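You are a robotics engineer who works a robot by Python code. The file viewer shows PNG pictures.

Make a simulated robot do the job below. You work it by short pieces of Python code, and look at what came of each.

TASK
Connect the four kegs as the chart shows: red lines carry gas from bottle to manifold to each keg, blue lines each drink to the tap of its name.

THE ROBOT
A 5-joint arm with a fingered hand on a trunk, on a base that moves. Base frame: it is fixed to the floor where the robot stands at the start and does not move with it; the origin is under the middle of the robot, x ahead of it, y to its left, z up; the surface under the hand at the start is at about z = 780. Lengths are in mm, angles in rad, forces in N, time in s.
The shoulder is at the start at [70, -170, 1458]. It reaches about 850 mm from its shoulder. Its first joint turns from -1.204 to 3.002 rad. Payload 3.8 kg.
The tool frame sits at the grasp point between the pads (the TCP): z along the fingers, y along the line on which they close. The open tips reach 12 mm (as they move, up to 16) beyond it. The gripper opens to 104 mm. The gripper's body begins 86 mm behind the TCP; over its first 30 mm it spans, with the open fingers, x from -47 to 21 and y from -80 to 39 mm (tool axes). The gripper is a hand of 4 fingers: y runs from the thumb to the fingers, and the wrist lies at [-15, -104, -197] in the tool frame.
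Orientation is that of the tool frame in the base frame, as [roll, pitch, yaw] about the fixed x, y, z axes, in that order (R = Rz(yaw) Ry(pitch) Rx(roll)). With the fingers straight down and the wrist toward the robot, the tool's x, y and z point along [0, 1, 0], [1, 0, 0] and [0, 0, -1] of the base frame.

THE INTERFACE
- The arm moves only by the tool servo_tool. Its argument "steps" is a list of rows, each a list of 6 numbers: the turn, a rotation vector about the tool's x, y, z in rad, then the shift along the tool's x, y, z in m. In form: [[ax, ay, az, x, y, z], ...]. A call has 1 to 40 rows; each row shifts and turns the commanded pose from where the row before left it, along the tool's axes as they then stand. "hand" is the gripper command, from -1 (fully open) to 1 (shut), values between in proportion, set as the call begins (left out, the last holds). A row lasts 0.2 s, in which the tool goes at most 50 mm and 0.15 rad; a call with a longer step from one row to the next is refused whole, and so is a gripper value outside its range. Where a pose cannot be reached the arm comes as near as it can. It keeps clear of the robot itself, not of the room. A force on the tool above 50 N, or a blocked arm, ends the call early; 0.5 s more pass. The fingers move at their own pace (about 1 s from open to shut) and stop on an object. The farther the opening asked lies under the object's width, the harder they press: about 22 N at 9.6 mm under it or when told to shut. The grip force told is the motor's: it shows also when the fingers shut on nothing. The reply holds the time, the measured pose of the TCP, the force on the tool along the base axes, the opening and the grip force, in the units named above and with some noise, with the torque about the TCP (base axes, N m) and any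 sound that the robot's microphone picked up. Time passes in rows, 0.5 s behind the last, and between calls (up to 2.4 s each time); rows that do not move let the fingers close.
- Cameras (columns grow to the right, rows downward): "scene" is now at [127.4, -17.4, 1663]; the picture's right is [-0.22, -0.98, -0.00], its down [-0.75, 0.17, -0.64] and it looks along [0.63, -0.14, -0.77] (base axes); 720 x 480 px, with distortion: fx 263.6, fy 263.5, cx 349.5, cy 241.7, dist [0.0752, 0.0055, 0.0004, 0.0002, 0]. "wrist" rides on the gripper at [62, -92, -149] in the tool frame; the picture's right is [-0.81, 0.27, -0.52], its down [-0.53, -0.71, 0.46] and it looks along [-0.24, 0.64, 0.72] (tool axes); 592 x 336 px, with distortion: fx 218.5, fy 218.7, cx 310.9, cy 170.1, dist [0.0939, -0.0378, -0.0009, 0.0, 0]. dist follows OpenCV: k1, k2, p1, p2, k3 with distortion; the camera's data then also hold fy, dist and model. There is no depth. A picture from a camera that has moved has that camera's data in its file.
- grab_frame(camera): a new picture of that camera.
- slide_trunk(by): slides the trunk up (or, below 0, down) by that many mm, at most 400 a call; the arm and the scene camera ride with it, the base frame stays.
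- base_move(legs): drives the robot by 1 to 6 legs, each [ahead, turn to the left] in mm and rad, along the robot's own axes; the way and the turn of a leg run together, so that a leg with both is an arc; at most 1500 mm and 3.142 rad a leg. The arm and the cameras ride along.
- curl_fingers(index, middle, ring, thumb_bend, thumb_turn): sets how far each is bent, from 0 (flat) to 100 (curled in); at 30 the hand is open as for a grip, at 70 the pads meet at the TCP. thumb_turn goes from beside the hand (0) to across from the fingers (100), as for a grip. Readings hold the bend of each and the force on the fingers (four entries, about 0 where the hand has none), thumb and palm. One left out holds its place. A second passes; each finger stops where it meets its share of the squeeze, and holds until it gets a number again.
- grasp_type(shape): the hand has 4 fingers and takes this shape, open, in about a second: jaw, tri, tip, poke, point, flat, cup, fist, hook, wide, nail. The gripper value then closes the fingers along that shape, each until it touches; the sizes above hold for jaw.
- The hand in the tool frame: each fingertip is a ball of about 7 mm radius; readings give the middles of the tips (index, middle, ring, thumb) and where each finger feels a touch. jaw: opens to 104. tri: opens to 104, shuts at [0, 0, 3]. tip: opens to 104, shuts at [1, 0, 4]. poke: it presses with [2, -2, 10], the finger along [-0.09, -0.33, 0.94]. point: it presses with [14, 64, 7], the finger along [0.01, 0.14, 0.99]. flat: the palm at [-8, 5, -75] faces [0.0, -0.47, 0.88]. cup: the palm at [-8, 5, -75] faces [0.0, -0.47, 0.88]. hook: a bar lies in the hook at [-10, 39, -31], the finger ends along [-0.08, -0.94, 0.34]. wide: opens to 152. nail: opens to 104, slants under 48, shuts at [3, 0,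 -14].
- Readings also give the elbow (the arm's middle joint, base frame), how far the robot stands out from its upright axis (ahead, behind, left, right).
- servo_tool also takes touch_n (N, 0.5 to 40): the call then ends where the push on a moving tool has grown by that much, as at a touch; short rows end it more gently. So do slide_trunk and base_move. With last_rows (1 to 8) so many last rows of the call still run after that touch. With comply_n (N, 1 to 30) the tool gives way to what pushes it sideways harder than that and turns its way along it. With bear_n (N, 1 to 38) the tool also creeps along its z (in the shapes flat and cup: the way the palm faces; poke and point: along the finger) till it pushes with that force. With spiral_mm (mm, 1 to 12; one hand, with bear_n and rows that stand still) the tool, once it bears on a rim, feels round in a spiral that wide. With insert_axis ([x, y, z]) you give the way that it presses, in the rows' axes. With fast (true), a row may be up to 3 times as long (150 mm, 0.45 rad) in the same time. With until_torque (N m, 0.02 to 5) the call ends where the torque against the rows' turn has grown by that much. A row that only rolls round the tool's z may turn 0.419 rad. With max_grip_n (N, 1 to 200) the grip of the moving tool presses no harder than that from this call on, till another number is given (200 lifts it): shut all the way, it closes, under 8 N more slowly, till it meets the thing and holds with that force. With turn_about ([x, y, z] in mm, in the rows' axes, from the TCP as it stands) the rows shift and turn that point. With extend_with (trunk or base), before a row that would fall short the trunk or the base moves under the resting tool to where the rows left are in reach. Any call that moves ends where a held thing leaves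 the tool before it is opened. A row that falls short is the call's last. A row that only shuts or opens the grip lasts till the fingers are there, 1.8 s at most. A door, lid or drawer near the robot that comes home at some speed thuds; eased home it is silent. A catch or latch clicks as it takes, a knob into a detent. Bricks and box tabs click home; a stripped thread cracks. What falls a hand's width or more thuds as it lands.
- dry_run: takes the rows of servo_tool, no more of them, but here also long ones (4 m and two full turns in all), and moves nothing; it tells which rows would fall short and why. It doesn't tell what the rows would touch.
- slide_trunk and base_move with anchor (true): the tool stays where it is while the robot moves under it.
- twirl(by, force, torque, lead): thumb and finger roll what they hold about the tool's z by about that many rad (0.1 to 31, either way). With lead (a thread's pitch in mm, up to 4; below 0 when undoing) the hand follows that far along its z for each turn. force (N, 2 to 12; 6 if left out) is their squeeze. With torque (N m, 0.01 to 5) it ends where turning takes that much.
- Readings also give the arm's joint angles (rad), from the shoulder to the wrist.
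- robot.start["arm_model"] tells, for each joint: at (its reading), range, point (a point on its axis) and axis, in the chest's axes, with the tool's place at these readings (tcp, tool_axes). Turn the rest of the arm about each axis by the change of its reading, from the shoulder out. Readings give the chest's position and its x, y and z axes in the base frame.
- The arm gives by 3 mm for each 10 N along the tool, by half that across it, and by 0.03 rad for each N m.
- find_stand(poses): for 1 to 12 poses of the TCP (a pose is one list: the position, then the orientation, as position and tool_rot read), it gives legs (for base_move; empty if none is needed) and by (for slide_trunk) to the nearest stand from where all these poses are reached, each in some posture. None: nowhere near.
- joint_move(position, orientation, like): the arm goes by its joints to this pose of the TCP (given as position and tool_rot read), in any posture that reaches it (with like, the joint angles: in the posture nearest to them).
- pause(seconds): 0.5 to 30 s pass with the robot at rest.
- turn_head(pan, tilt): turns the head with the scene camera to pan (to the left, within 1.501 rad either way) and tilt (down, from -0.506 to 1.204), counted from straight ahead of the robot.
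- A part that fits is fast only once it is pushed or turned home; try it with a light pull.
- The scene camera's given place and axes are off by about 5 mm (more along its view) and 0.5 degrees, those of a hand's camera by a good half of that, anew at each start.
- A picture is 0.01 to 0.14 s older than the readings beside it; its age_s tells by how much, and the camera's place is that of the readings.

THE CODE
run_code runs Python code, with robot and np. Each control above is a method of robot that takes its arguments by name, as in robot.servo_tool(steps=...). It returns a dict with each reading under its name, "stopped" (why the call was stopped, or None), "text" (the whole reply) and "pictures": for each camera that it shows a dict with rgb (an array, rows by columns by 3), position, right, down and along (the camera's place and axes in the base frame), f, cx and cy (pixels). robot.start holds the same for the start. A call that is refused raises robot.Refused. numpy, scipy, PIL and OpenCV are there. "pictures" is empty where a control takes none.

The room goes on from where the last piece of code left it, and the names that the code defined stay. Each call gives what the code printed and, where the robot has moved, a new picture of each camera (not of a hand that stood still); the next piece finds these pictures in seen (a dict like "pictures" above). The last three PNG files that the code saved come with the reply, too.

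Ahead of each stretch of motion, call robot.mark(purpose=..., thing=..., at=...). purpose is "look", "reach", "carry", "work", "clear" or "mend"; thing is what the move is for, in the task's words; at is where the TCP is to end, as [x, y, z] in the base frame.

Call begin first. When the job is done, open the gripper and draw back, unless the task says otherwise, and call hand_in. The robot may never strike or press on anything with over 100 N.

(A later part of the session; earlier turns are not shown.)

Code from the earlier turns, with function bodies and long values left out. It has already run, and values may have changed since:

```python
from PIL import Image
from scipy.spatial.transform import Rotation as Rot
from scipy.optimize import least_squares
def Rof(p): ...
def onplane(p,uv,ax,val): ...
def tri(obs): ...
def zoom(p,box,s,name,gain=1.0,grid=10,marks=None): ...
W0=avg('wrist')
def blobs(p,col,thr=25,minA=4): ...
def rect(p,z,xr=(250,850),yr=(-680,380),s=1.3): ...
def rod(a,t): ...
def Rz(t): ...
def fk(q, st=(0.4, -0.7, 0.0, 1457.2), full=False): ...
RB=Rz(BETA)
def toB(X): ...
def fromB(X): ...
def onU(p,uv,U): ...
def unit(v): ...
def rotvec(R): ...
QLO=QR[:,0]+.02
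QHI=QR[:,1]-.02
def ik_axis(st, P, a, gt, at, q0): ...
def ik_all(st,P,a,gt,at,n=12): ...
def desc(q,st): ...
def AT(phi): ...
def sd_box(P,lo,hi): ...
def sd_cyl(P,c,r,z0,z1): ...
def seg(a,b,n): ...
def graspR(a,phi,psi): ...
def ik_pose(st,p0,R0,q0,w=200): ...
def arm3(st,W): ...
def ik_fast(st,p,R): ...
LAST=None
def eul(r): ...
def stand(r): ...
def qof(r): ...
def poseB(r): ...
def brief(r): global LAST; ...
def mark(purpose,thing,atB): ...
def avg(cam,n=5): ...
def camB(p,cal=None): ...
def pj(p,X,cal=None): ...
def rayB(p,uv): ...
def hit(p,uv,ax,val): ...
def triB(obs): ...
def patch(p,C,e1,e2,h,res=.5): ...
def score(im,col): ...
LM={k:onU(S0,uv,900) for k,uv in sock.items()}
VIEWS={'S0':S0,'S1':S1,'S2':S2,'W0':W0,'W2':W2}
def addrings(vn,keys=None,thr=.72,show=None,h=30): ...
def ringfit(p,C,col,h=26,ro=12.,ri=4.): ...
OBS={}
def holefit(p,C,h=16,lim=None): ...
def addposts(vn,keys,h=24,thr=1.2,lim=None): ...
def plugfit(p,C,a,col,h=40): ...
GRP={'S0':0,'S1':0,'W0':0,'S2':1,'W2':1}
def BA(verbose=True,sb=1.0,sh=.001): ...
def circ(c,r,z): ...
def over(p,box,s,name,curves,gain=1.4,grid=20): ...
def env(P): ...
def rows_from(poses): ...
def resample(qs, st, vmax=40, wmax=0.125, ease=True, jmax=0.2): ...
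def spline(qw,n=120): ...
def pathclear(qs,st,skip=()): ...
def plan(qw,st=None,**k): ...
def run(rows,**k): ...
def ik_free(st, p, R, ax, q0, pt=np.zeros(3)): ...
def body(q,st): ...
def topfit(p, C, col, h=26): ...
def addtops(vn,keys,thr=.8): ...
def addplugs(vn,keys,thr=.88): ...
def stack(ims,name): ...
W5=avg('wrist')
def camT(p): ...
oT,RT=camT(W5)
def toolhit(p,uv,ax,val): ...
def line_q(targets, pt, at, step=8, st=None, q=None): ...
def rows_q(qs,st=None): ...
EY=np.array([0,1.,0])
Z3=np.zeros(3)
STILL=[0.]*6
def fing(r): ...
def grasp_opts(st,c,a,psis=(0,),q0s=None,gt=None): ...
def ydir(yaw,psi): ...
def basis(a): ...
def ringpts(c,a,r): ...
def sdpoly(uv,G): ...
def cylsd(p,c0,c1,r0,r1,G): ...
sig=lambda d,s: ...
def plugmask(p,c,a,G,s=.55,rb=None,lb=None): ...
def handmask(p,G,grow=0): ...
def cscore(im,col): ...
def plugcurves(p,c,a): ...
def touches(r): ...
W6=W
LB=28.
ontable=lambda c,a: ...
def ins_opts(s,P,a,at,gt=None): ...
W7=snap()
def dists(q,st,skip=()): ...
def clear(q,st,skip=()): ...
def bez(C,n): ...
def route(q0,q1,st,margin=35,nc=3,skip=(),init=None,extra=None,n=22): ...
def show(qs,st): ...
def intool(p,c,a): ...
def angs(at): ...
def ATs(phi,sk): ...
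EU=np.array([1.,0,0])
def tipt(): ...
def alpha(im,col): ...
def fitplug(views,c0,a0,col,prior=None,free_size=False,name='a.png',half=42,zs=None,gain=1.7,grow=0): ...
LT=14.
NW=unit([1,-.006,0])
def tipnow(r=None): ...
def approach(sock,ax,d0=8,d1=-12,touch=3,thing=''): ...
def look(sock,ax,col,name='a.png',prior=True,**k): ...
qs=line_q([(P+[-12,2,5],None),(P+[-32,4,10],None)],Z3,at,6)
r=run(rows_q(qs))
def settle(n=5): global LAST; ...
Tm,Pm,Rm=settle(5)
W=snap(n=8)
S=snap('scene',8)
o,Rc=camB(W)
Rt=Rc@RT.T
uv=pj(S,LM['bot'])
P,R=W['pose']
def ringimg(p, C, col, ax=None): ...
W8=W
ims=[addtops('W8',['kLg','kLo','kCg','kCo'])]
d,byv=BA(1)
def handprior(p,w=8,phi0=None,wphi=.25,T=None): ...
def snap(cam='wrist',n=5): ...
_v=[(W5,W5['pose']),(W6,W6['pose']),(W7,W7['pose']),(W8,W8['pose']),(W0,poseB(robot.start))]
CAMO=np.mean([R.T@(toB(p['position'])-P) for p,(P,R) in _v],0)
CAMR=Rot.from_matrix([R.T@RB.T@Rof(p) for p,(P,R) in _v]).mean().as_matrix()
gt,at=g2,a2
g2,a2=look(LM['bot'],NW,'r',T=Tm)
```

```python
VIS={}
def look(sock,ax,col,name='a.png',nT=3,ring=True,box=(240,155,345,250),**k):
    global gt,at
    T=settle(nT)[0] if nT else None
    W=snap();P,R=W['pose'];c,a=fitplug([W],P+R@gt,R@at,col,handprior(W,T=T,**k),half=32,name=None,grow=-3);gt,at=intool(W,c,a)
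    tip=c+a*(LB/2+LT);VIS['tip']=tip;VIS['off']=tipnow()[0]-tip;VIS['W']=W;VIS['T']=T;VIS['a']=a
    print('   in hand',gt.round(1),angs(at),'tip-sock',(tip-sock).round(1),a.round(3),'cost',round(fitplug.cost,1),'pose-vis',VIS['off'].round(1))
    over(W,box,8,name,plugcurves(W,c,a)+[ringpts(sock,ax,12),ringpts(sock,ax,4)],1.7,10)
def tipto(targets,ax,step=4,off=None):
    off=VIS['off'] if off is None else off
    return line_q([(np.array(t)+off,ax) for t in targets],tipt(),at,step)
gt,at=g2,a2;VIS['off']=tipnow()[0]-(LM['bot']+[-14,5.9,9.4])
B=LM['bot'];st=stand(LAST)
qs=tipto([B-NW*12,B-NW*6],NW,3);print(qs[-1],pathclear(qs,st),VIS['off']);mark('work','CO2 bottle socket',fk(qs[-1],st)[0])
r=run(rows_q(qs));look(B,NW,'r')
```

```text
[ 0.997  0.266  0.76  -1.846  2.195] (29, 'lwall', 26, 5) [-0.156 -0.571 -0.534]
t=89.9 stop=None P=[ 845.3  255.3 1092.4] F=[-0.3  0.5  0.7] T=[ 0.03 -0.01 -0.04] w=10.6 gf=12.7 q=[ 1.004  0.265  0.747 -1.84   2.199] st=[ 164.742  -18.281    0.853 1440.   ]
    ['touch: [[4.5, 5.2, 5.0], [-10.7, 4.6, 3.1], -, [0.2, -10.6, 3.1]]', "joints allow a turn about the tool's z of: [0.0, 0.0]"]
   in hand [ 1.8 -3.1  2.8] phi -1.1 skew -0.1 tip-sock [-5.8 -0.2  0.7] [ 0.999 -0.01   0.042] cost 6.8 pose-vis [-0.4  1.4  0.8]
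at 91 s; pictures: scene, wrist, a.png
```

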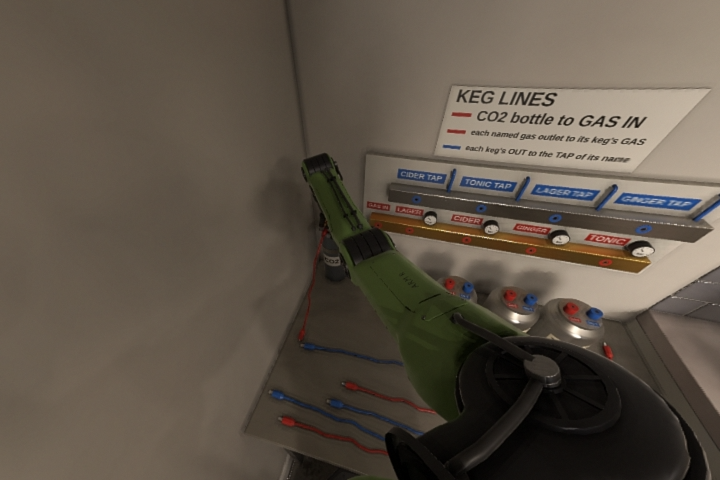

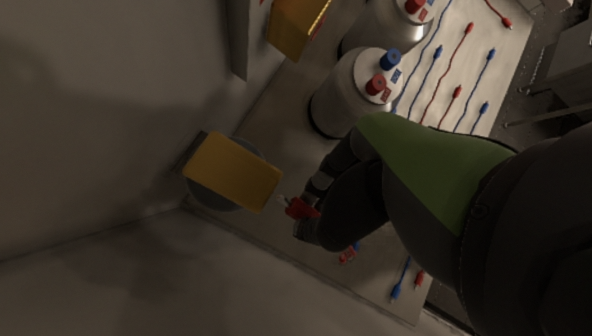

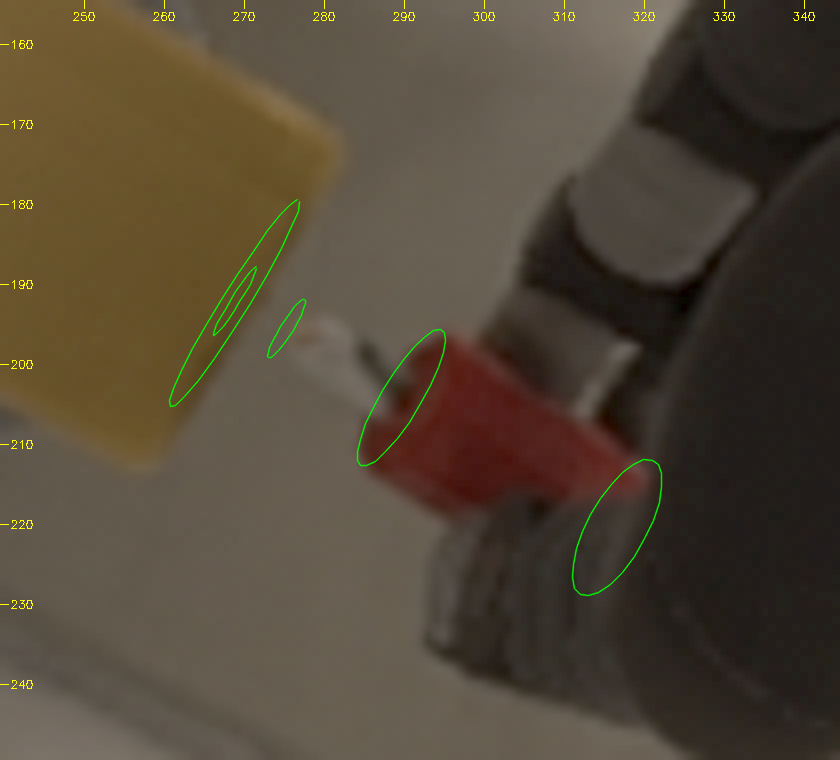

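```python
LT=13.
def tipv(): return tipnow()[0]-VIS['off']
qs=tipto([B-NW*2-[0,0,.3],B+NW*11-[0,0,.3]],NW,1.5)
r=run(rows_q(qs),touch_n=3);print('tip-sock',(tipv()-B).round(1));fing(r);look(B,NW,'r',nT=2);print(LAST['text'].split('\n')[3:8])
```

```text
t=93.6 stop=stopped in row 8: the force on the tool changed by as much as was asked; the commanded pose now lies on the row's line, as far along as the tool got P=[ 851.9  255.5 1091.7] F=[-1.1 -0.4  0.4] T=[ 0.02 -0.04 -0.02] w=10.6 gf=13.5 q=[ 1.091  0.274  0.571 -1.78   2.166] st=[ 164.134  -18.258    0.853 1440.   ]
    ['touch: [[4.2, 5.1, 5.0], [-10.4, 4.5, 3.5], -, [0.7, -10.7, 3.2]]', "joints allow a turn about the tool's z of: [0.0, 0.0]", "stopped in row 8: the force on the tool changed by as much as was asked; the commanded pose now lies on the row's line, as far along as the tool got"]
tip-sock [-0.2  0.6 -1. ]
   tips [[3.7, 9.8, 5.3], [-12.3, 9.6, 3.3], [-25.0, -5.4, -65.0], [-0.9, -16.7, 3.0]] forces [7.0, 7.1, 0.1, 0.1, 12.7, 0.0] bend [67.0, 69.0, 100.0, 64.0, 100.0]
   in hand [ 1.8 -3.3  2.4] phi -4.1 skew -3.0 tip-sock [1.6 2.4 3.5] [0.997 0.019 0.071] cost 9.7 pose-vis [-2.2  0.2 -1.5]
['ft_force: [-2.7, 0.7, -0.6]', 'mean force: [-3.08, -0.04, -0.67]', 'ft_torque: [-0.02, 0.02, -0.01]', 'grip_width: 10.6', 'gripper_force: 13.4']
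at 95 s; pictures: scene, wrist, a.png
```

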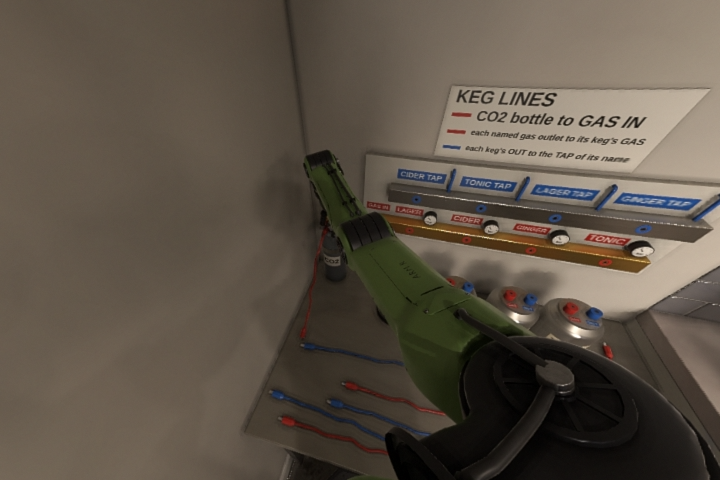

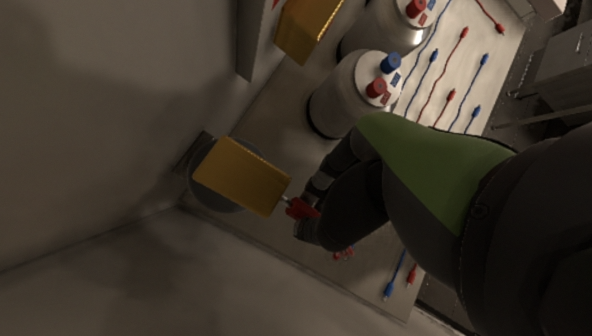

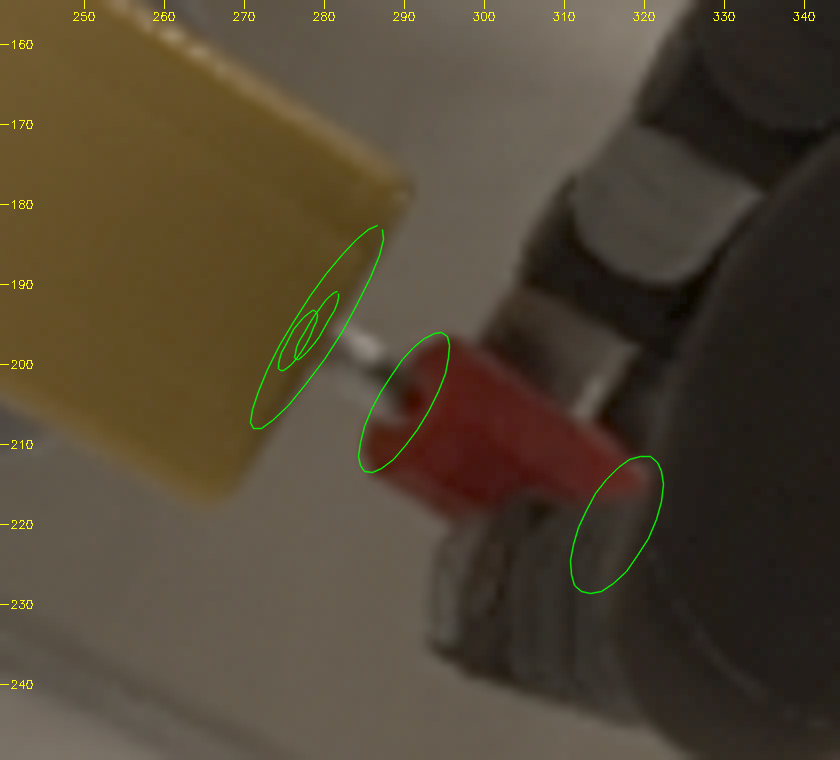

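```python
W=VIS['W'];print(camB(W)[0],camB(W8)[0])
for p,uvs in[(W,[(292,179),(267.5,219)]),(W8,[(278,162.5),(249.5,195.5)])]:
    print([hit(p,uv,0,B[0]).round(1) for uv in uvs],[hit(p,uv,2,B[2]+18).round(1) for uv in uvs])
box=lambda h,w:np.array([B+[0,w,h],B+[0,-w,h],B+[60,-w,h],B+[60,w,h],B+[0,w,h]])
i1=over(W,(250,165,310,230),11,None,[box(18,17.5),B],2,10);i2=over(W8,(240,150,300,215),11,None,[box(18,17.5),box(-18,17.5)[:2],B],2,10)
Image.fromarray(np.hstack([i1,i2])).save('a.png')
```

```text
[ 917.54   268.729 1270.439] [ 848.94  253.61 1283.29]
[array([ 881.3,  242.2, 1102.1]), array([ 881.3,  277.7, 1100.2])] [array([ 882.8,  243.3, 1108.9]), array([ 883.2,  277.3, 1108.9])]
[array([ 881.3,  241.5, 1113.5]), array([ 881.3,  274.7, 1110.9])] [array([ 882.2,  241.2, 1108.9]), array([ 881.7,  274.9, 1108.9])]
at 95 s; pictures: a.png
```

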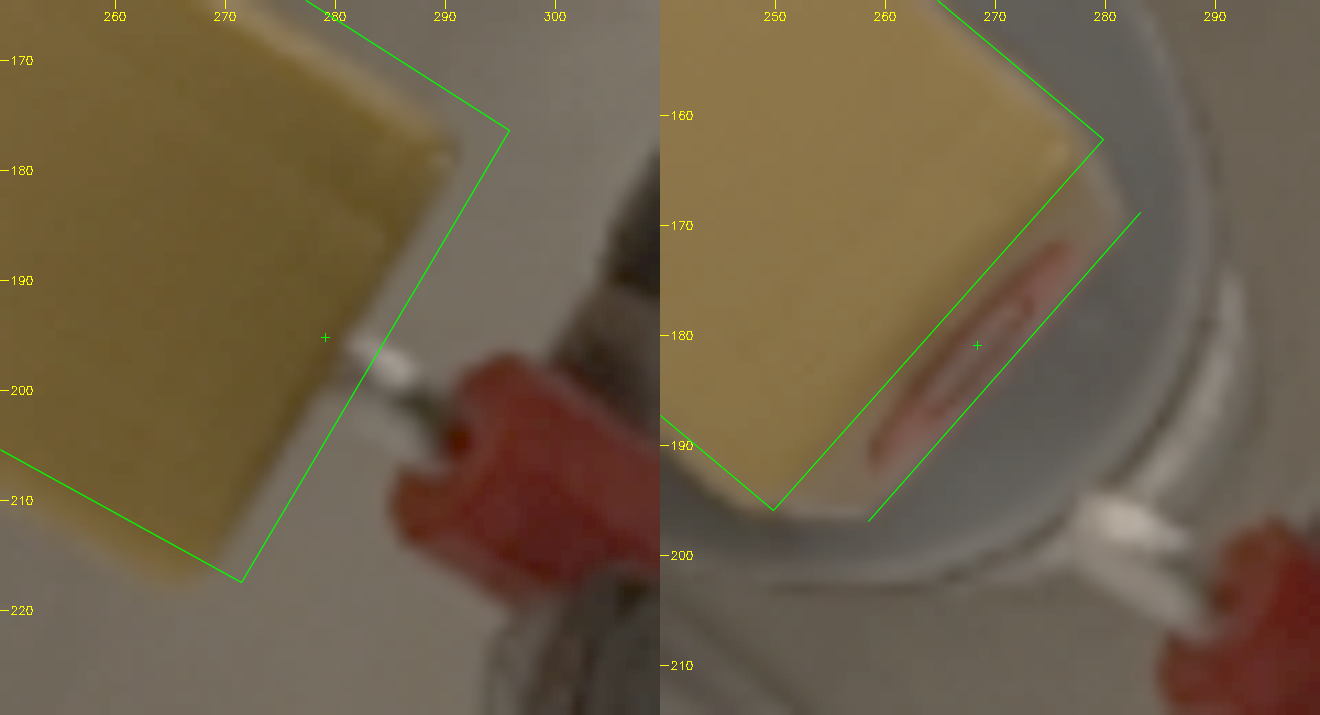

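```python
def toolrows(dW,n):
    R=poseB(LAST)[1];return [[0,0,0,*[float(v) for v in R.T@np.array(dW,float)/n/1000]]]*n
def meanF(r):
    m=[l for l in r['text'].split('\n') if l.startswith('mean force')];return toB(eval(m[0][12:])) if m else None
P0=poseB(LAST)[0]
axT=[float(v) for v in poseB(LAST)[1].T@NW]
r=robot.servo_tool(steps=toolrows([0,0,-2.8],7)+[STILL]*2,bear_n=2.5,insert_axis=axT);brief(r);print(poseB(r)[0]-P0);fing(r)
look(B,NW,'r',nT=2)
```

```text
t=96.7 stop=None P=[ 853.6  255.2 1089.9] F=[-0.8  0.7 -0.4] T=[ 0.02 -0.01  0.04] w=8.4 gf=11.9 q=[ 1.105  0.274  0.531 -1.754  2.164] st=[ 163.944  -16.77     0.853 1439.   ]
    ['mean force: [-0.47, 0.72, -0.27]', 'touch: [[4.2, 4.4, 5.9], [-10.0, 3.8, 2.3], -, [0.3, -10.7, 2.5]]', "joints allow a turn about the tool's z of: [0.0, 0.0]"]
[ 1.465 -0.418 -1.7  ]
   tips [[4.6, 9.6, 5.4], [-11.6, 8.3, 2.8], [-25.0, -5.4, -65.0], [-0.5, -14.0, 3.5]] forces [5.7, 6.0, 0.0, 0.0, 11.0, 0.1] bend [67.0, 70.0, 100.0, 65.0, 100.0]
   in hand [ 2.9 -4.   2.6] phi -2.2 skew -0.7 tip-sock [ 3.9  1.8 -1.5] [ 1.    -0.002  0.024] cost 7.1 pose-vis [-1.9  0.4  0.8]
at 99 s; pictures: scene, wrist, a.png
```

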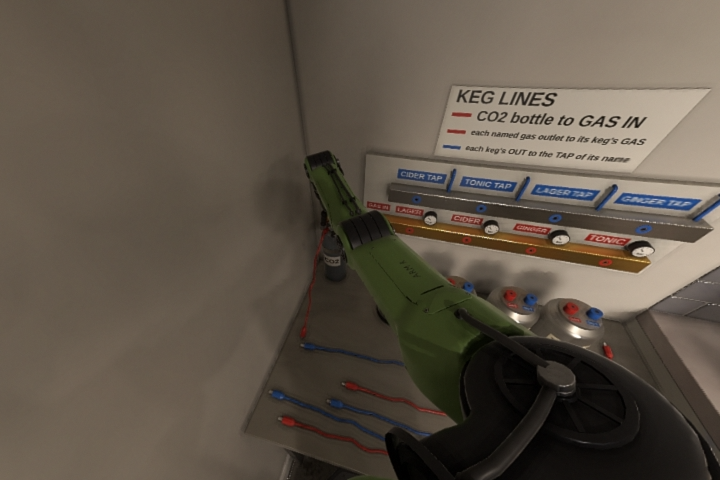

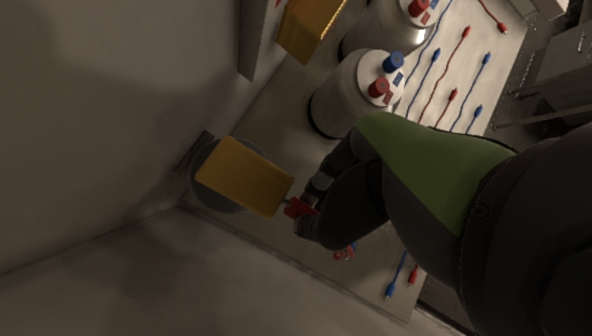

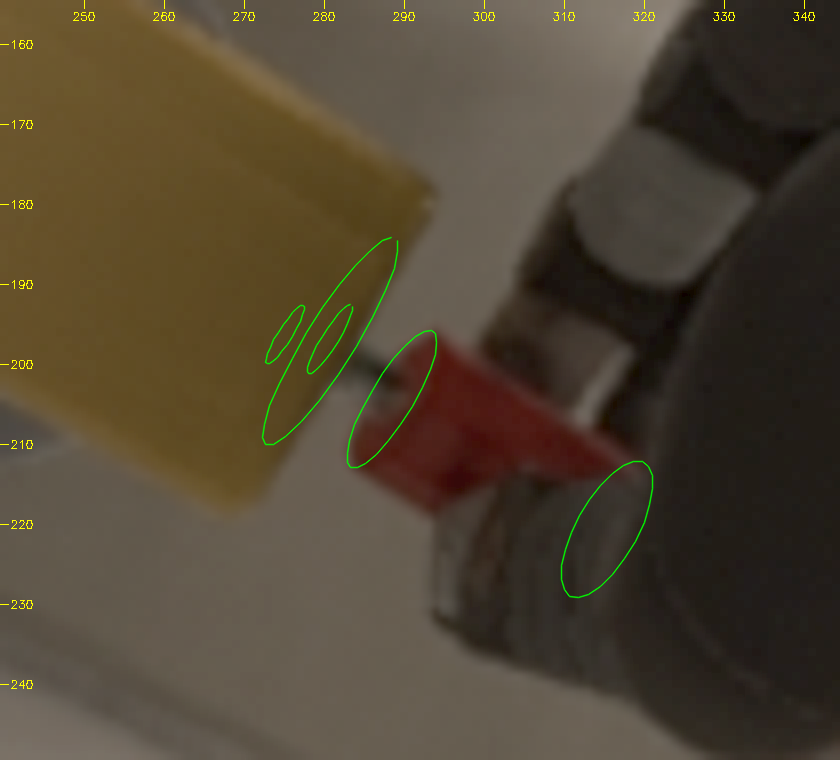

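```python
def push(ax,d,touch,step=1.5,**k):
    t,aa=tipnow();qs=line_q([(t+ax*d,aa)],tipt(),at,step);r=run(rows_q(qs),touch_n=touch,**k);print('   went',(tipnow()[0]-t).round(1),qs[-1]);fing(r);return r
r=push(NW,14,9);print([l for l in r['text'].split('\n') if 'sound' in l or 'heard' in l or 'click' in l])
look(B,NW,'r',nT=1);print(meanF(LAST))
```

```text
t=103.2 stop=stopped in row 8: the force on the tool changed by as much as was asked; the commanded pose now lies on the row's line, as far along as the tool got P=[ 858.   253.9 1090. ] F=[-5.5 -0.6 -0.2] T=[-0.04  0.    0.06] w=7.3 gf=13.0 q=[ 1.166  0.281  0.401 -1.688  2.15 ] st=[ 162.99   -17.194    0.853 1438.9  ]
    ['touch: [[4.4, 4.6, 4.1], [-10.2, 3.2, 2.8], -, [0.0, -10.9, 1.9]]', "joints allow a turn about the tool's z of: [0.0, -0.175]", "stopped in row 8: the force on the tool changed by as much as was asked; the commanded pose now lies on the row's line, as far along as the tool got"]
   went [ 4.6 -1.1 -0.4] [ 1.211  0.29   0.306 -1.615  2.139]
   tips [[4.6, 9.6, 5.4], [-12.7, 8.1, 1.6], [-25.0, -5.4, -65.0], [0.5, -12.9, 2.9]] forces [5.3, 7.9, 0.1, 0.0, 11.6, 0.0] bend [67.0, 70.0, 100.0, 65.0, 100.0]
[]
   in hand [ 2.6 -4.2  3.2] phi -3.6 skew 0.1 tip-sock [ 6.8  2.9 -1.6] [ 0.999 -0.022  0.034] cost 9.5 pose-vis [-0.4 -2.   0.5]
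[-7.435  0.039  0.76 ]
at 104 s; pictures: scene, wrist, a.png
```

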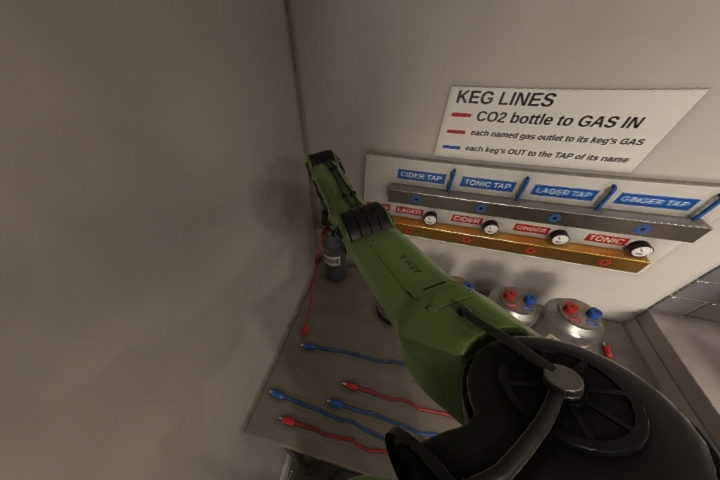

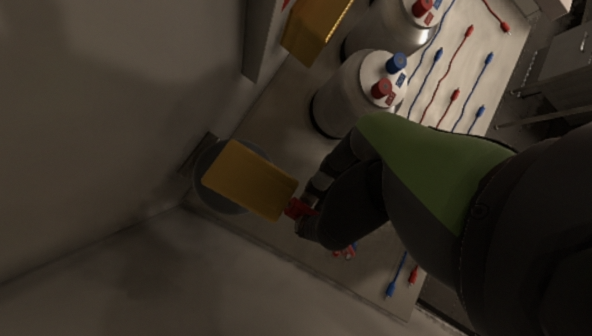

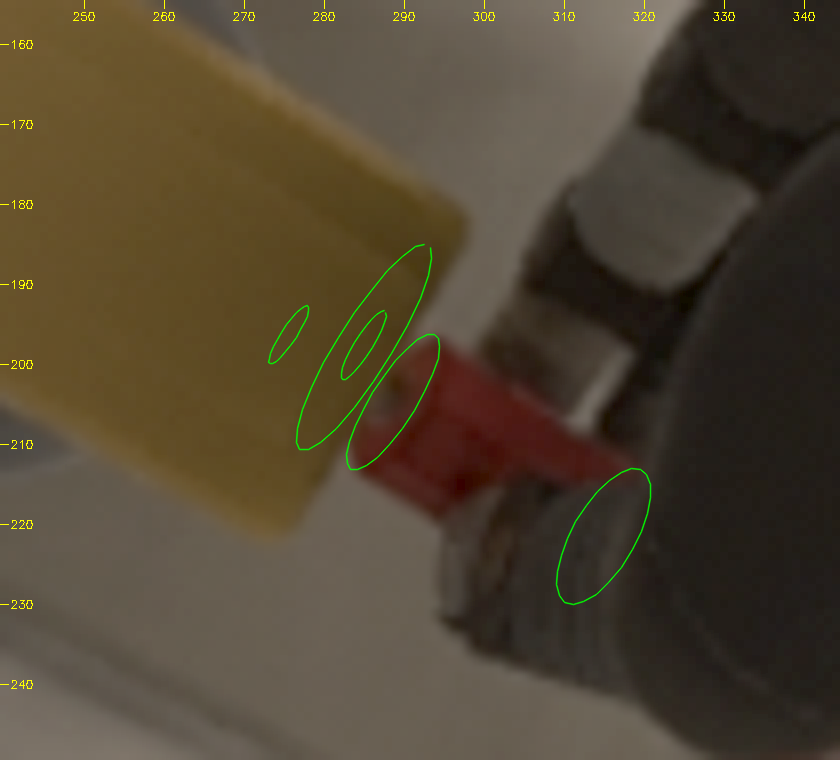

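```python
r=push(NW,10,10,step=1.)
look(B,NW,'r',nT=1);print(meanF(LAST))
```

```text
t=106.2 stop=None P=[ 865.6  254.9 1089.7] F=[-13.3  -1.1   2. ] T=[0.01 0.01 0.08] w=8.8 gf=12.5 q=[ 1.285  0.293  0.147 -1.525  2.122] st=[ 160.576  -18.813    0.853 1440.8  ]
    ['touch: [[4.0, 4.3, 3.9], [-12.1, 4.5, 2.1], -, [-5.0, -11.1, 1.9]]', "joints allow a turn about the tool's z of: [0.0, 0.0]"]
   went [ 7.3  1.3 -0.1] [ 1.269  0.296  0.183 -1.543  2.123]
   tips [[4.6, 9.6, 5.4], [-12.4, 8.4, 3.0], [-25.0, -5.4, -65.0], [-5.3, -13.7, 1.6]] forces [5.6, 7.5, 0.0, 0.0, 12.8, 0.0] bend [67.0, 70.0, 100.0, 65.0, 100.0]
   in hand [-3.3 -3.5  2.1] phi -4.1 skew -4.0 tip-sock [8.2 2.1 1.3] [0.996 0.041 0.075] cost 14.1 pose-vis [-0.   0.5 -0.5]
[-13.251  -0.996   0.84 ]
at 107 s; pictures: scene, wrist, a.png
```

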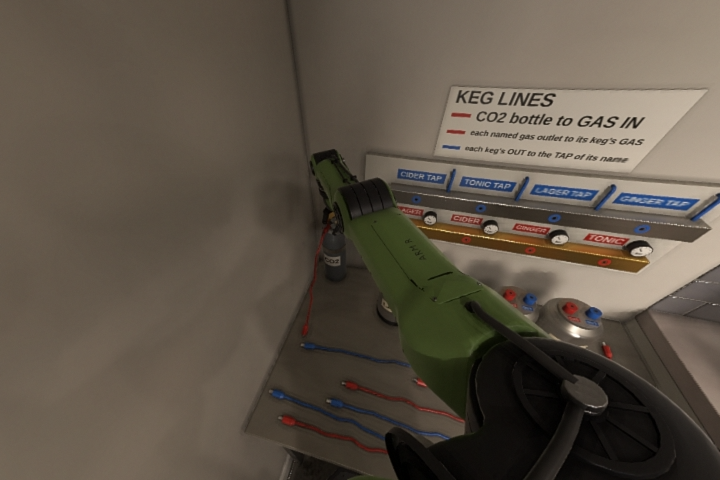

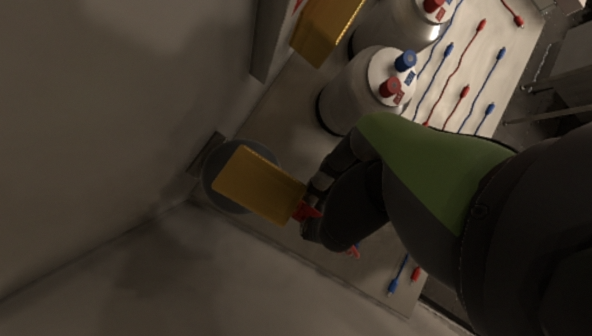

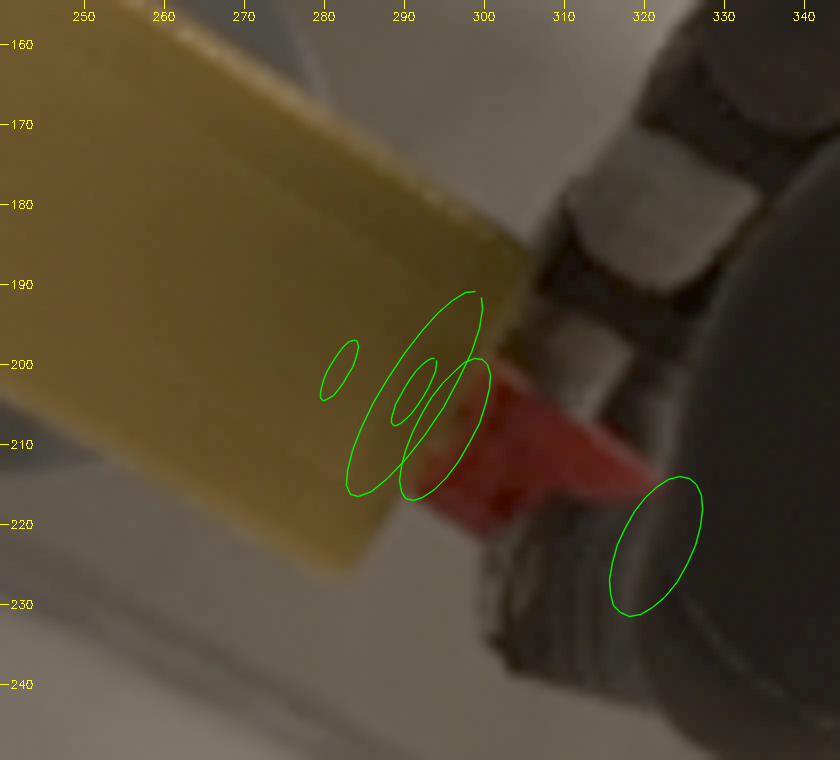

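```python
st=stand(LAST);P,R=poseB(LAST)
mark('work','CO2 bottle socket',P-NW*30)
qs=line_q([(P-NW*7,None)],Z3,at,2.4);r=run(rows_q(qs));fing(r)
P1,R=poseB(LAST);qs=line_q([(P-NW*31,None)],Z3,at,5)
r=run([STILL]*2+rows_q(qs),hand=0.4);fing(r)
W=snap();S=snap('scene');c,a=fitplug([W],B-NW*19,NW,'r',lambda c,a:[(c[2]-B[2])*3,a[2]*30],half=36,zs=9,grow=-3);print(c-B,a,intool(W,c,a))
over(W,(230,140,345,250),8,'a.png',plugcurves(W,c,a)+[box(18,17.5),ringpts(B,NW,12)],1.7,10)
uv=pj(S,B);over(S,(uv[0]-40,uv[1]-20,uv[0]+30,uv[1]+130),6,'b.png',[],1.6,10)
```

```text
t=107.9 stop=None P=[ 863.7  255.2 1089.3] F=[-0.4  1.5  2.2] T=[-0.01 -0.02  0.05] w=8.8 gf=12.2 q=[ 1.169  0.284  0.401 -1.676  2.149] st=[ 163.66   -16.907    0.852 1438.9  ]
    ['touch: [[3.7, 4.1, 3.5], [-11.1, 4.1, 2.4], -, [-3.9, -12.9, 2.0]]', "joints allow a turn about the tool's z of: [0.0, -0.175]"]
   tips [[4.6, 9.6, 5.4], [-10.6, 9.6, 2.1], [-25.0, -5.4, -65.0], [-2.0, -13.3, 1.8]] forces [5.0, 6.7, 0.1, 0.1, 13.1, 0.0] bend [67.0, 70.0, 100.0, 65.0, 100.0]
t=110.8 stop=None P=[ 833.7  254.2 1088.8] F=[ 0.2 -0.4  0.5] T=[-0.05  0.02  0.02] w=32.5 gf=0.0 q=[ 1.005  0.257  0.744 -1.878  2.192] st=[ 163.871  -16.981    0.853 1438.9  ]
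    ["joints allow a turn about the tool's z of: [0.0, 0.0]"]
   tips [[8.8, 22.3, 4.4], [-9.1, 21.9, 4.4], [-24.2, -6.9, -56.1], [-0.6, -22.7, 1.9]] forces [0.1, 0.0, 0.1, 0.1, 0.1, 0.1] bend [58.0, 58.0, 95.0, 57.0, 100.0]
[-19.108   2.252  -0.011] [ 1.    -0.026  0.01 ] (array([26.779, -5.46 ,  0.507]), array([ 0.999,  0.019, -0.034]))
at 111 s; pictures: scene, wrist, a.png, b.png
```

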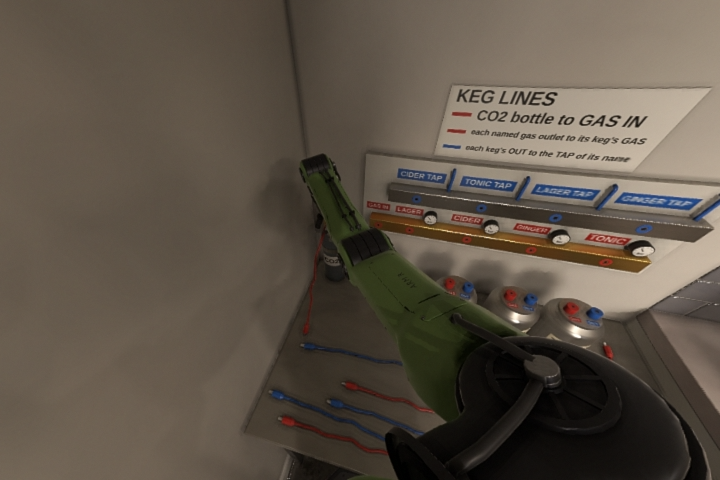

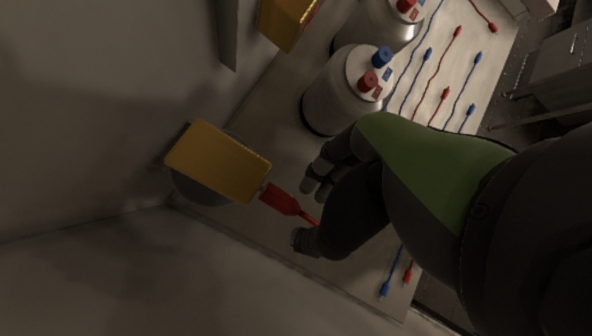

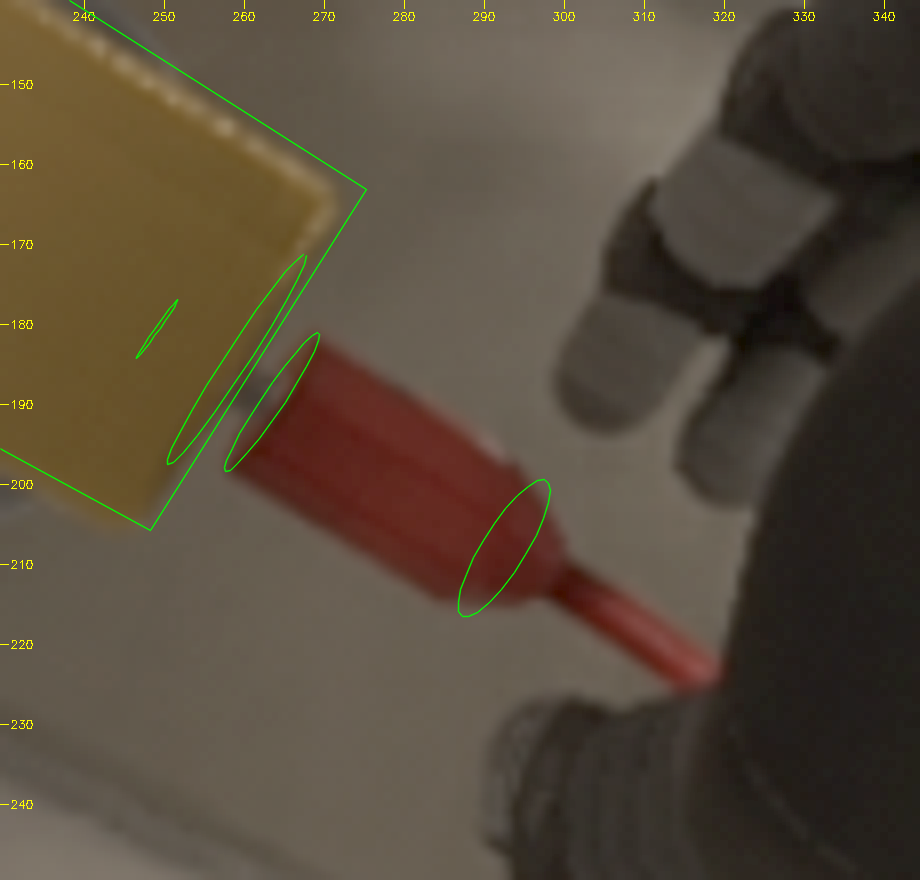

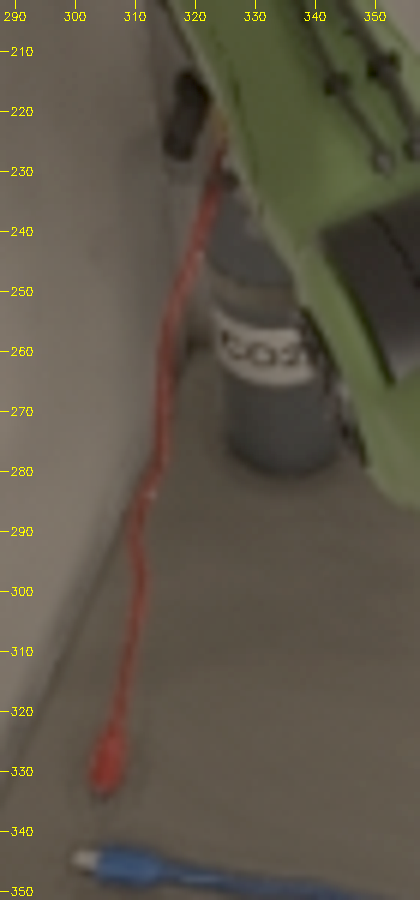

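```python
st=stand(LAST);off=poseB(LAST)[0]-W['pose'][0]
gt=np.array([6.5,-1.5,-4.]);at=ATs(0,0)
qs=line_q([(c+off,NW)],gt,at,5);print(qs[-1],pathclear(qs,st))
r=run(rows_q(qs));r=run([STILL]*8,hand=1);fing(r)
W=snap();P,R=W['pose'];c2,a2=fitplug([W],c,NW,'r',handprior(W),half=36,name=None,grow=-3);print(c2-B,a2,intool(W,c2,a2))
over(W,(240,155,345,250),8,'a.png',plugcurves(W,c2,a2)+[box(18,17.5)],1.7,10);
```

```text
[ 1.101  0.267  0.537 -1.737  2.185] (19, 'bottle', 18, 5)
t=112.3 stop=None P=[ 855.6  260.9 1085. ] F=[-0.3  0.8  1.2] T=[-0.02 -0.04 -0.02] w=32.5 gf=0.0 q=[ 1.103  0.267  0.531 -1.735  2.19 ] st=[ 163.97   -16.968    0.853 1438.8  ]
    ["joints allow a turn about the tool's z of: [0.0, 0.0]"]
t=115.0 stop=None P=[ 853.4  263.5 1084.6] F=[-1.4  5.5  0.1] T=[-0.06 -0.03 -0.01] w=6.2 gf=22.1 q=[ 1.101  0.264  0.527 -1.73   2.194] st=[ 166.77   -16.006    0.853 1440.2  ]
    ['mean force: [-0.72, 1.98, -0.03]', 'touch: [[8.2, 10.4, -5.6], [-7.6, 5.0, -3.7], -, [1.3, -6.3, -7.7]]', "joints allow a turn about the tool's z of: [0.0, 0.0]"]
   tips [[7.9, 7.7, 3.4], [-9.9, 3.8, 1.1], [-24.9, -5.2, -64.0], [0.5, -6.8, 0.8]] forces [11.5, 6.2, 0.1, 0.0, 16.4, 0.0] bend [70.0, 72.0, 100.0, 67.0, 100.0]
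[-19.467   0.869  -0.635] [ 0.927  0.034 -0.373] (array([ 6.889,  1.85 , -9.655]), array([0.928, 0.139, 0.347]))
at 115 s; pictures: scene, wrist, a.png
```

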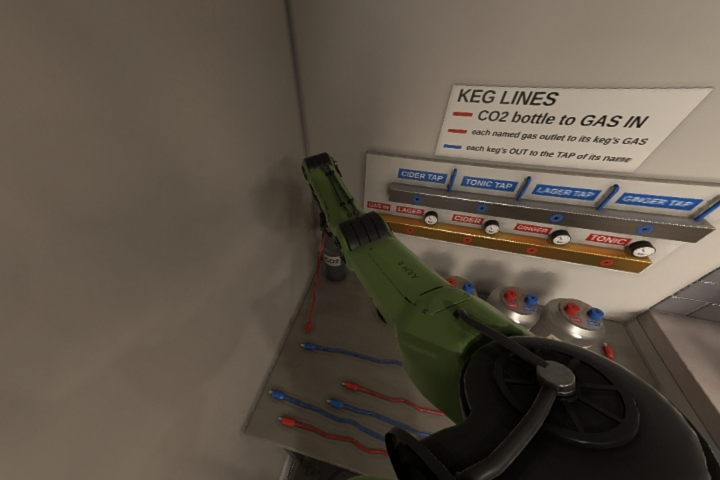

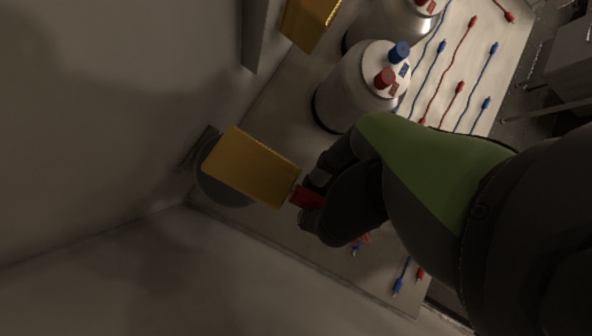

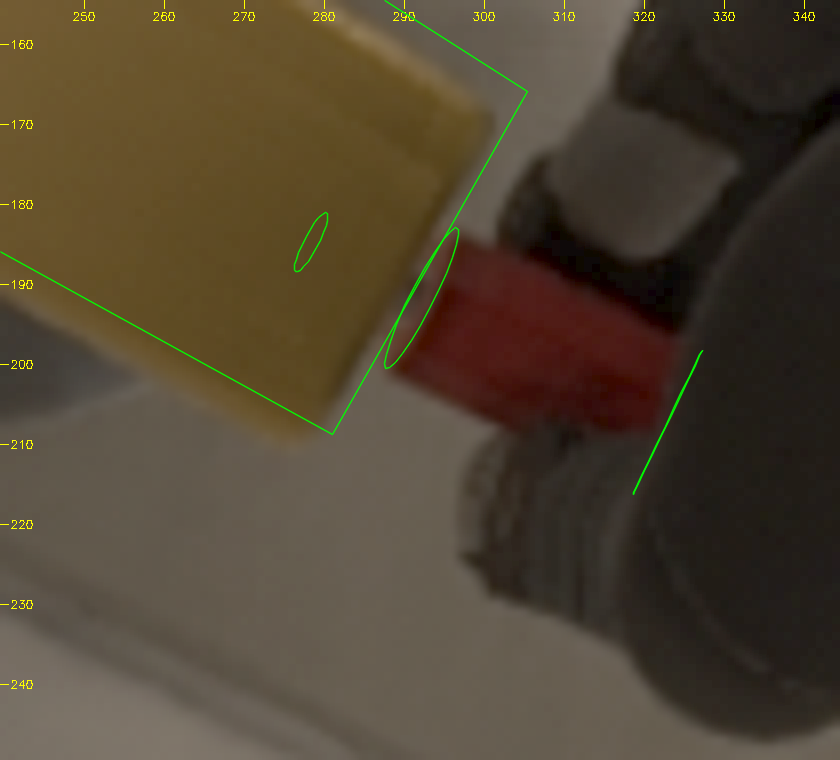

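```python
gt=np.array([7.,1.5,-7.]);at=poseB(LAST)[1].T@NW
t,aa=tipnow();qs=line_q([(t+[1,1.5,0],aa),(t+NW*19+[0,1.5,0],aa)],tipt(),at,1.2);print(qs[-1])
r=run(rows_q(qs),touch_n=20);print('went',(tipnow()[0]-t).round(1));fing(r)
r=robot.pause(seconds=.5);brief(r)
W=snap();over(W,(240,155,345,250),8,'a.png',[box(18,17.5)],1.7,10);
```

```text
IK error 0.9903616150086529
[ 1.308  0.288  0.088 -1.452  2.154]
t=118.9 stop=None P=[ 864.4  266.1 1080.6] F=[-17.1   5.9  -4.4] T=[-0.03 -0.09 -0.18] w=3.1 gf=22.2 q=[ 1.311  0.281  0.063 -1.442  2.154] st=[ 161.509  -15.065    0.853 1438.9  ]
    ['touch: [[6.4, 9.3, -8.6], -, -, [-3.3, -5.2, -9.1]]', "joints allow a turn about the tool's z of: [0.0, 0.0]"]
went [11.   2.5 -4.5]
   tips [[6.2, 4.9, 2.7], [-13.5, 0.6, 0.1], [-25.0, -4.3, -65.8], [-3.6, -4.7, 1.2]] forces [12.9, 0.1, 0.0, 0.1, 20.1, 0.0] bend [71.0, 72.0, 100.0, 69.0, 100.0]
t=119.4 stop=None P=[ 864.7  266.2 1080.5] F=[-15.6   5.6  -2.3] T=[-0.02 -0.11 -0.17] w=3.1 gf=21.9 q=[ 1.309  0.281  0.068 -1.445  2.154] st=[ 161.595  -14.953    0.853 1438.9  ]
    ['mean force: [-15.36, 8.75, -3.54]', 'touch: [[7.3, 8.5, -9.4], -, -, [-2.9, -3.8, -9.1]]']
at 119 s; pictures: scene, wrist, a.png
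```

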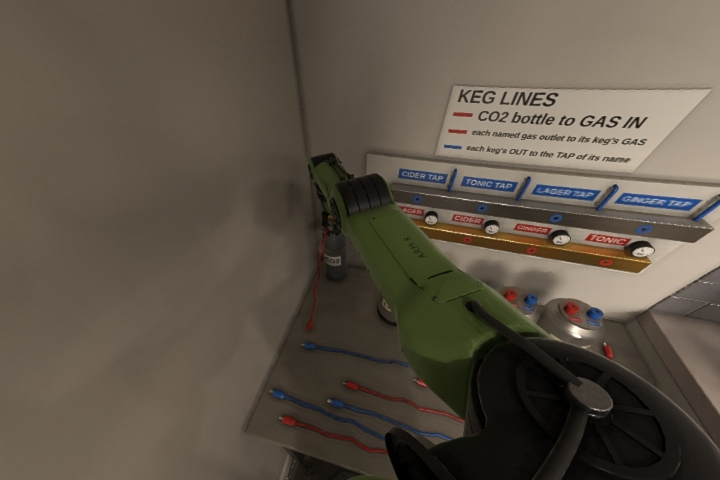

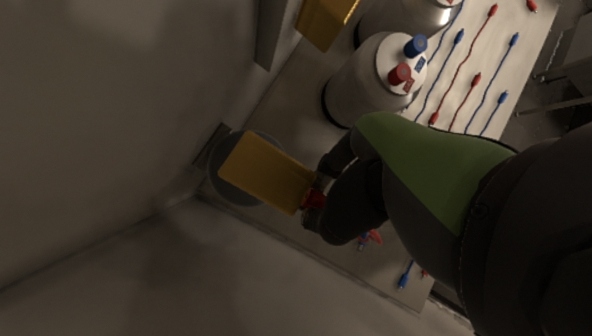

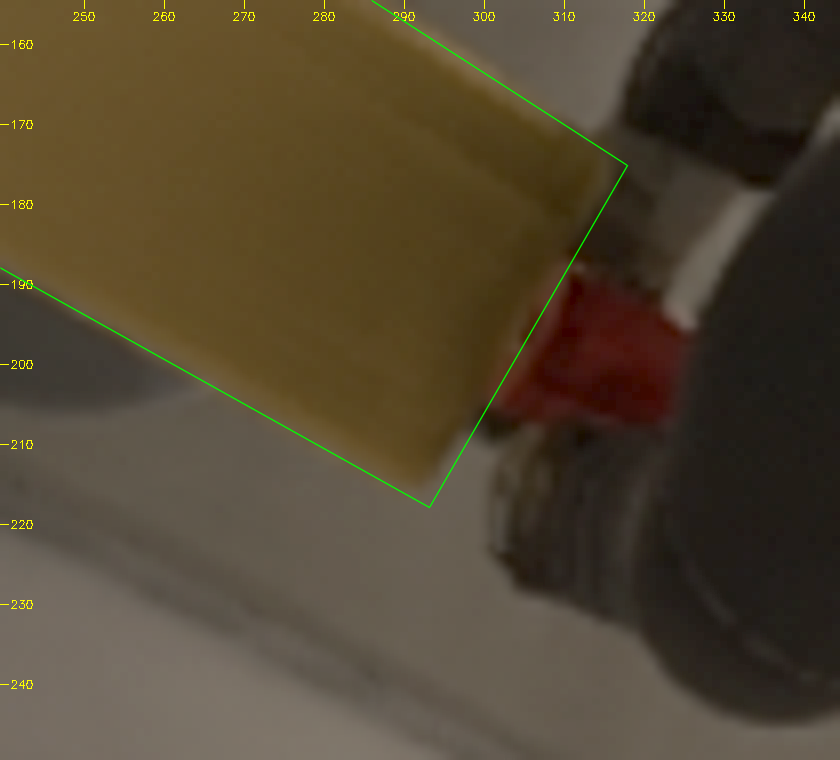

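```python
P,R=poseB(LAST);mark('mend','CO2 bottle socket',P-NW*20)
qs=line_q([(P+[-7,-1,2],None)],Z3,at,3.5);qs=np.vstack([qs,line_q([(P+[-20,-5,7],None)],Z3,at,4,q=qs[-1])[1:]]);rows=rows_q(qs)
r=run(rows[:2]+[STILL]*2+rows[2:],hand=0.4);fing(r)
W=snap();c,a=fitplug([W],B-NW*19,NW,'r',lambda c,a:[(c[2]-B[2])*3,a[2]*30],half=36,name=None,grow=-3);print(c-B,a,intool(W,c,a))
over(W,(240,155,345,250),8,'a.png',plugcurves(W,c,a)+[box(18,17.5)],1.7,10);
```

```text
IK error 4.243164063730616
IK error 10.343330333976725
t=121.9 stop=None P=[ 857.7  259.1 1090.6] F=[-0.3  0.5  0.4] T=[-0.03  0.02  0.01] w=31.3 gf=0.0 q=[ 1.339  0.284  0.044 -1.497  2.152] st=[ 164.305  -17.228    0.853 1441.3  ]
    ["joints allow a turn about the tool's z of: [0.0, 0.0]"]
   tips [[9.7, 23.2, 3.8], [-9.2, 22.7, 4.2], [-25.1, -7.2, -55.9], [-0.5, -23.6, 2.9]] forces [0.0, 0.0, 0.0, 0.1, 0.0, 0.0] bend [58.0, 58.0, 95.0, 57.0, 100.0]
[-18.091   1.43   -0.042] [ 1.     0.011 -0.014] (array([ 3.244,  0.62 , -0.273]), array([ 0.999, -0.038, -0.022]))
at 122 s; pictures: scene, wrist, a.png
```

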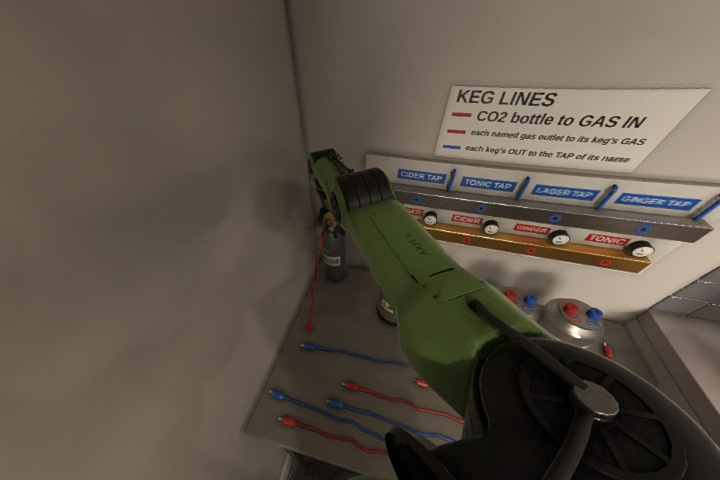

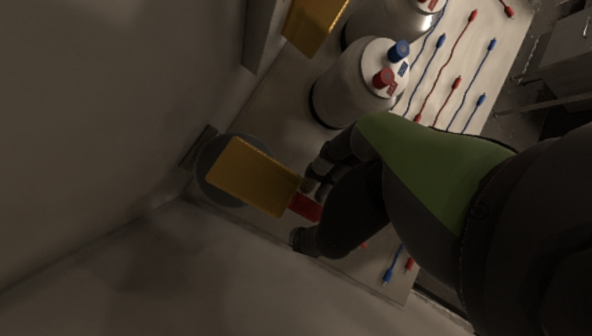

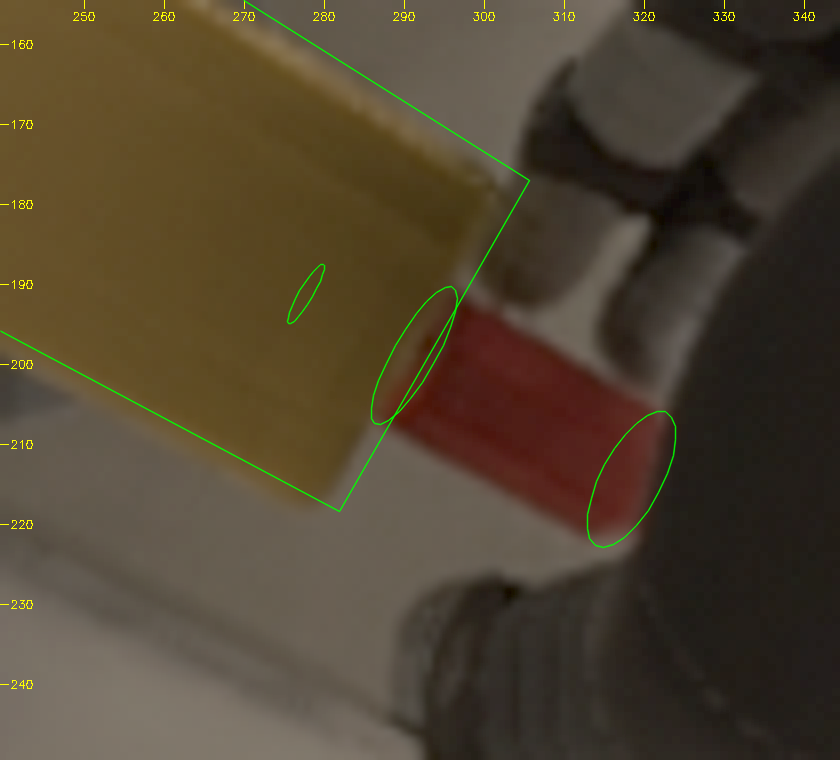

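```python
def ik_axis(st,P,a,gt,at,q0):
    def f(q):
        p,R=fk(q,st); return np.r_[p+R@gt-P,200*(R@at-a)]
    q0=np.array(q0,float)
    if q0[2]<.3: d=.3-q0[2];q0=q0+[-.47*d,0,d,-.55*d,0]
    r=least_squares(f,np.clip(q0,QLO+1e-4,QHI-1e-4),bounds=(QLO,QHI),max_nfev=60); return r.x,np.linalg.norm(r.fun)
st=stand(LAST);off=poseB(LAST)[0]-W['pose'][0];print(off)
gt=np.array([2.5,-.5,-3.]);at=ATs(0,0)
qs=line_q([(c+off,NW)],gt,at,2);print(qs[-1])
mark('work','CO2 bottle socket',fk(qs[-1],st)[0])
r=run(rows_q(qs)+[STILL]*8,hand=1);fing(r)
W=snap();over(W,(240,155,345,250),8,'a.png',[box(18,17.5)],1.7,10);
```

```text
[-2.306 -0.535 -0.524]
[ 1.128  0.272  0.477 -1.7    2.179]
t=124.1 stop=None P=[ 859.6  261.  1087.3] F=[-0.3  1.6  0.4] T=[ 0.01  0.01 -0.01] w=9.3 gf=22.2 q=[ 1.134  0.272  0.463 -1.696  2.178] st=[ 164.639  -16.681    0.853 1441.4  ]
    ['mean force: [-0.2, 0.5, 0.14]', 'touch: [[8.1, 5.7, 2.2], [-9.0, 6.3, 0.4], -, [-0.7, -6.1, -2.1]]', "joints allow a turn about the tool's z of: [0.0, 0.0]"]
   tips [[7.8, 10.2, 3.9], [-9.1, 9.9, 3.2], [-24.9, -6.0, -63.9], [-0.2, -11.3, 1.8]] forces [10.4, 8.6, 0.0, 0.1, 17.4, 0.0] bend [68.0, 68.0, 100.0, 65.0, 100.0]
at 124 s; pictures: scene, wrist, a.png
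```

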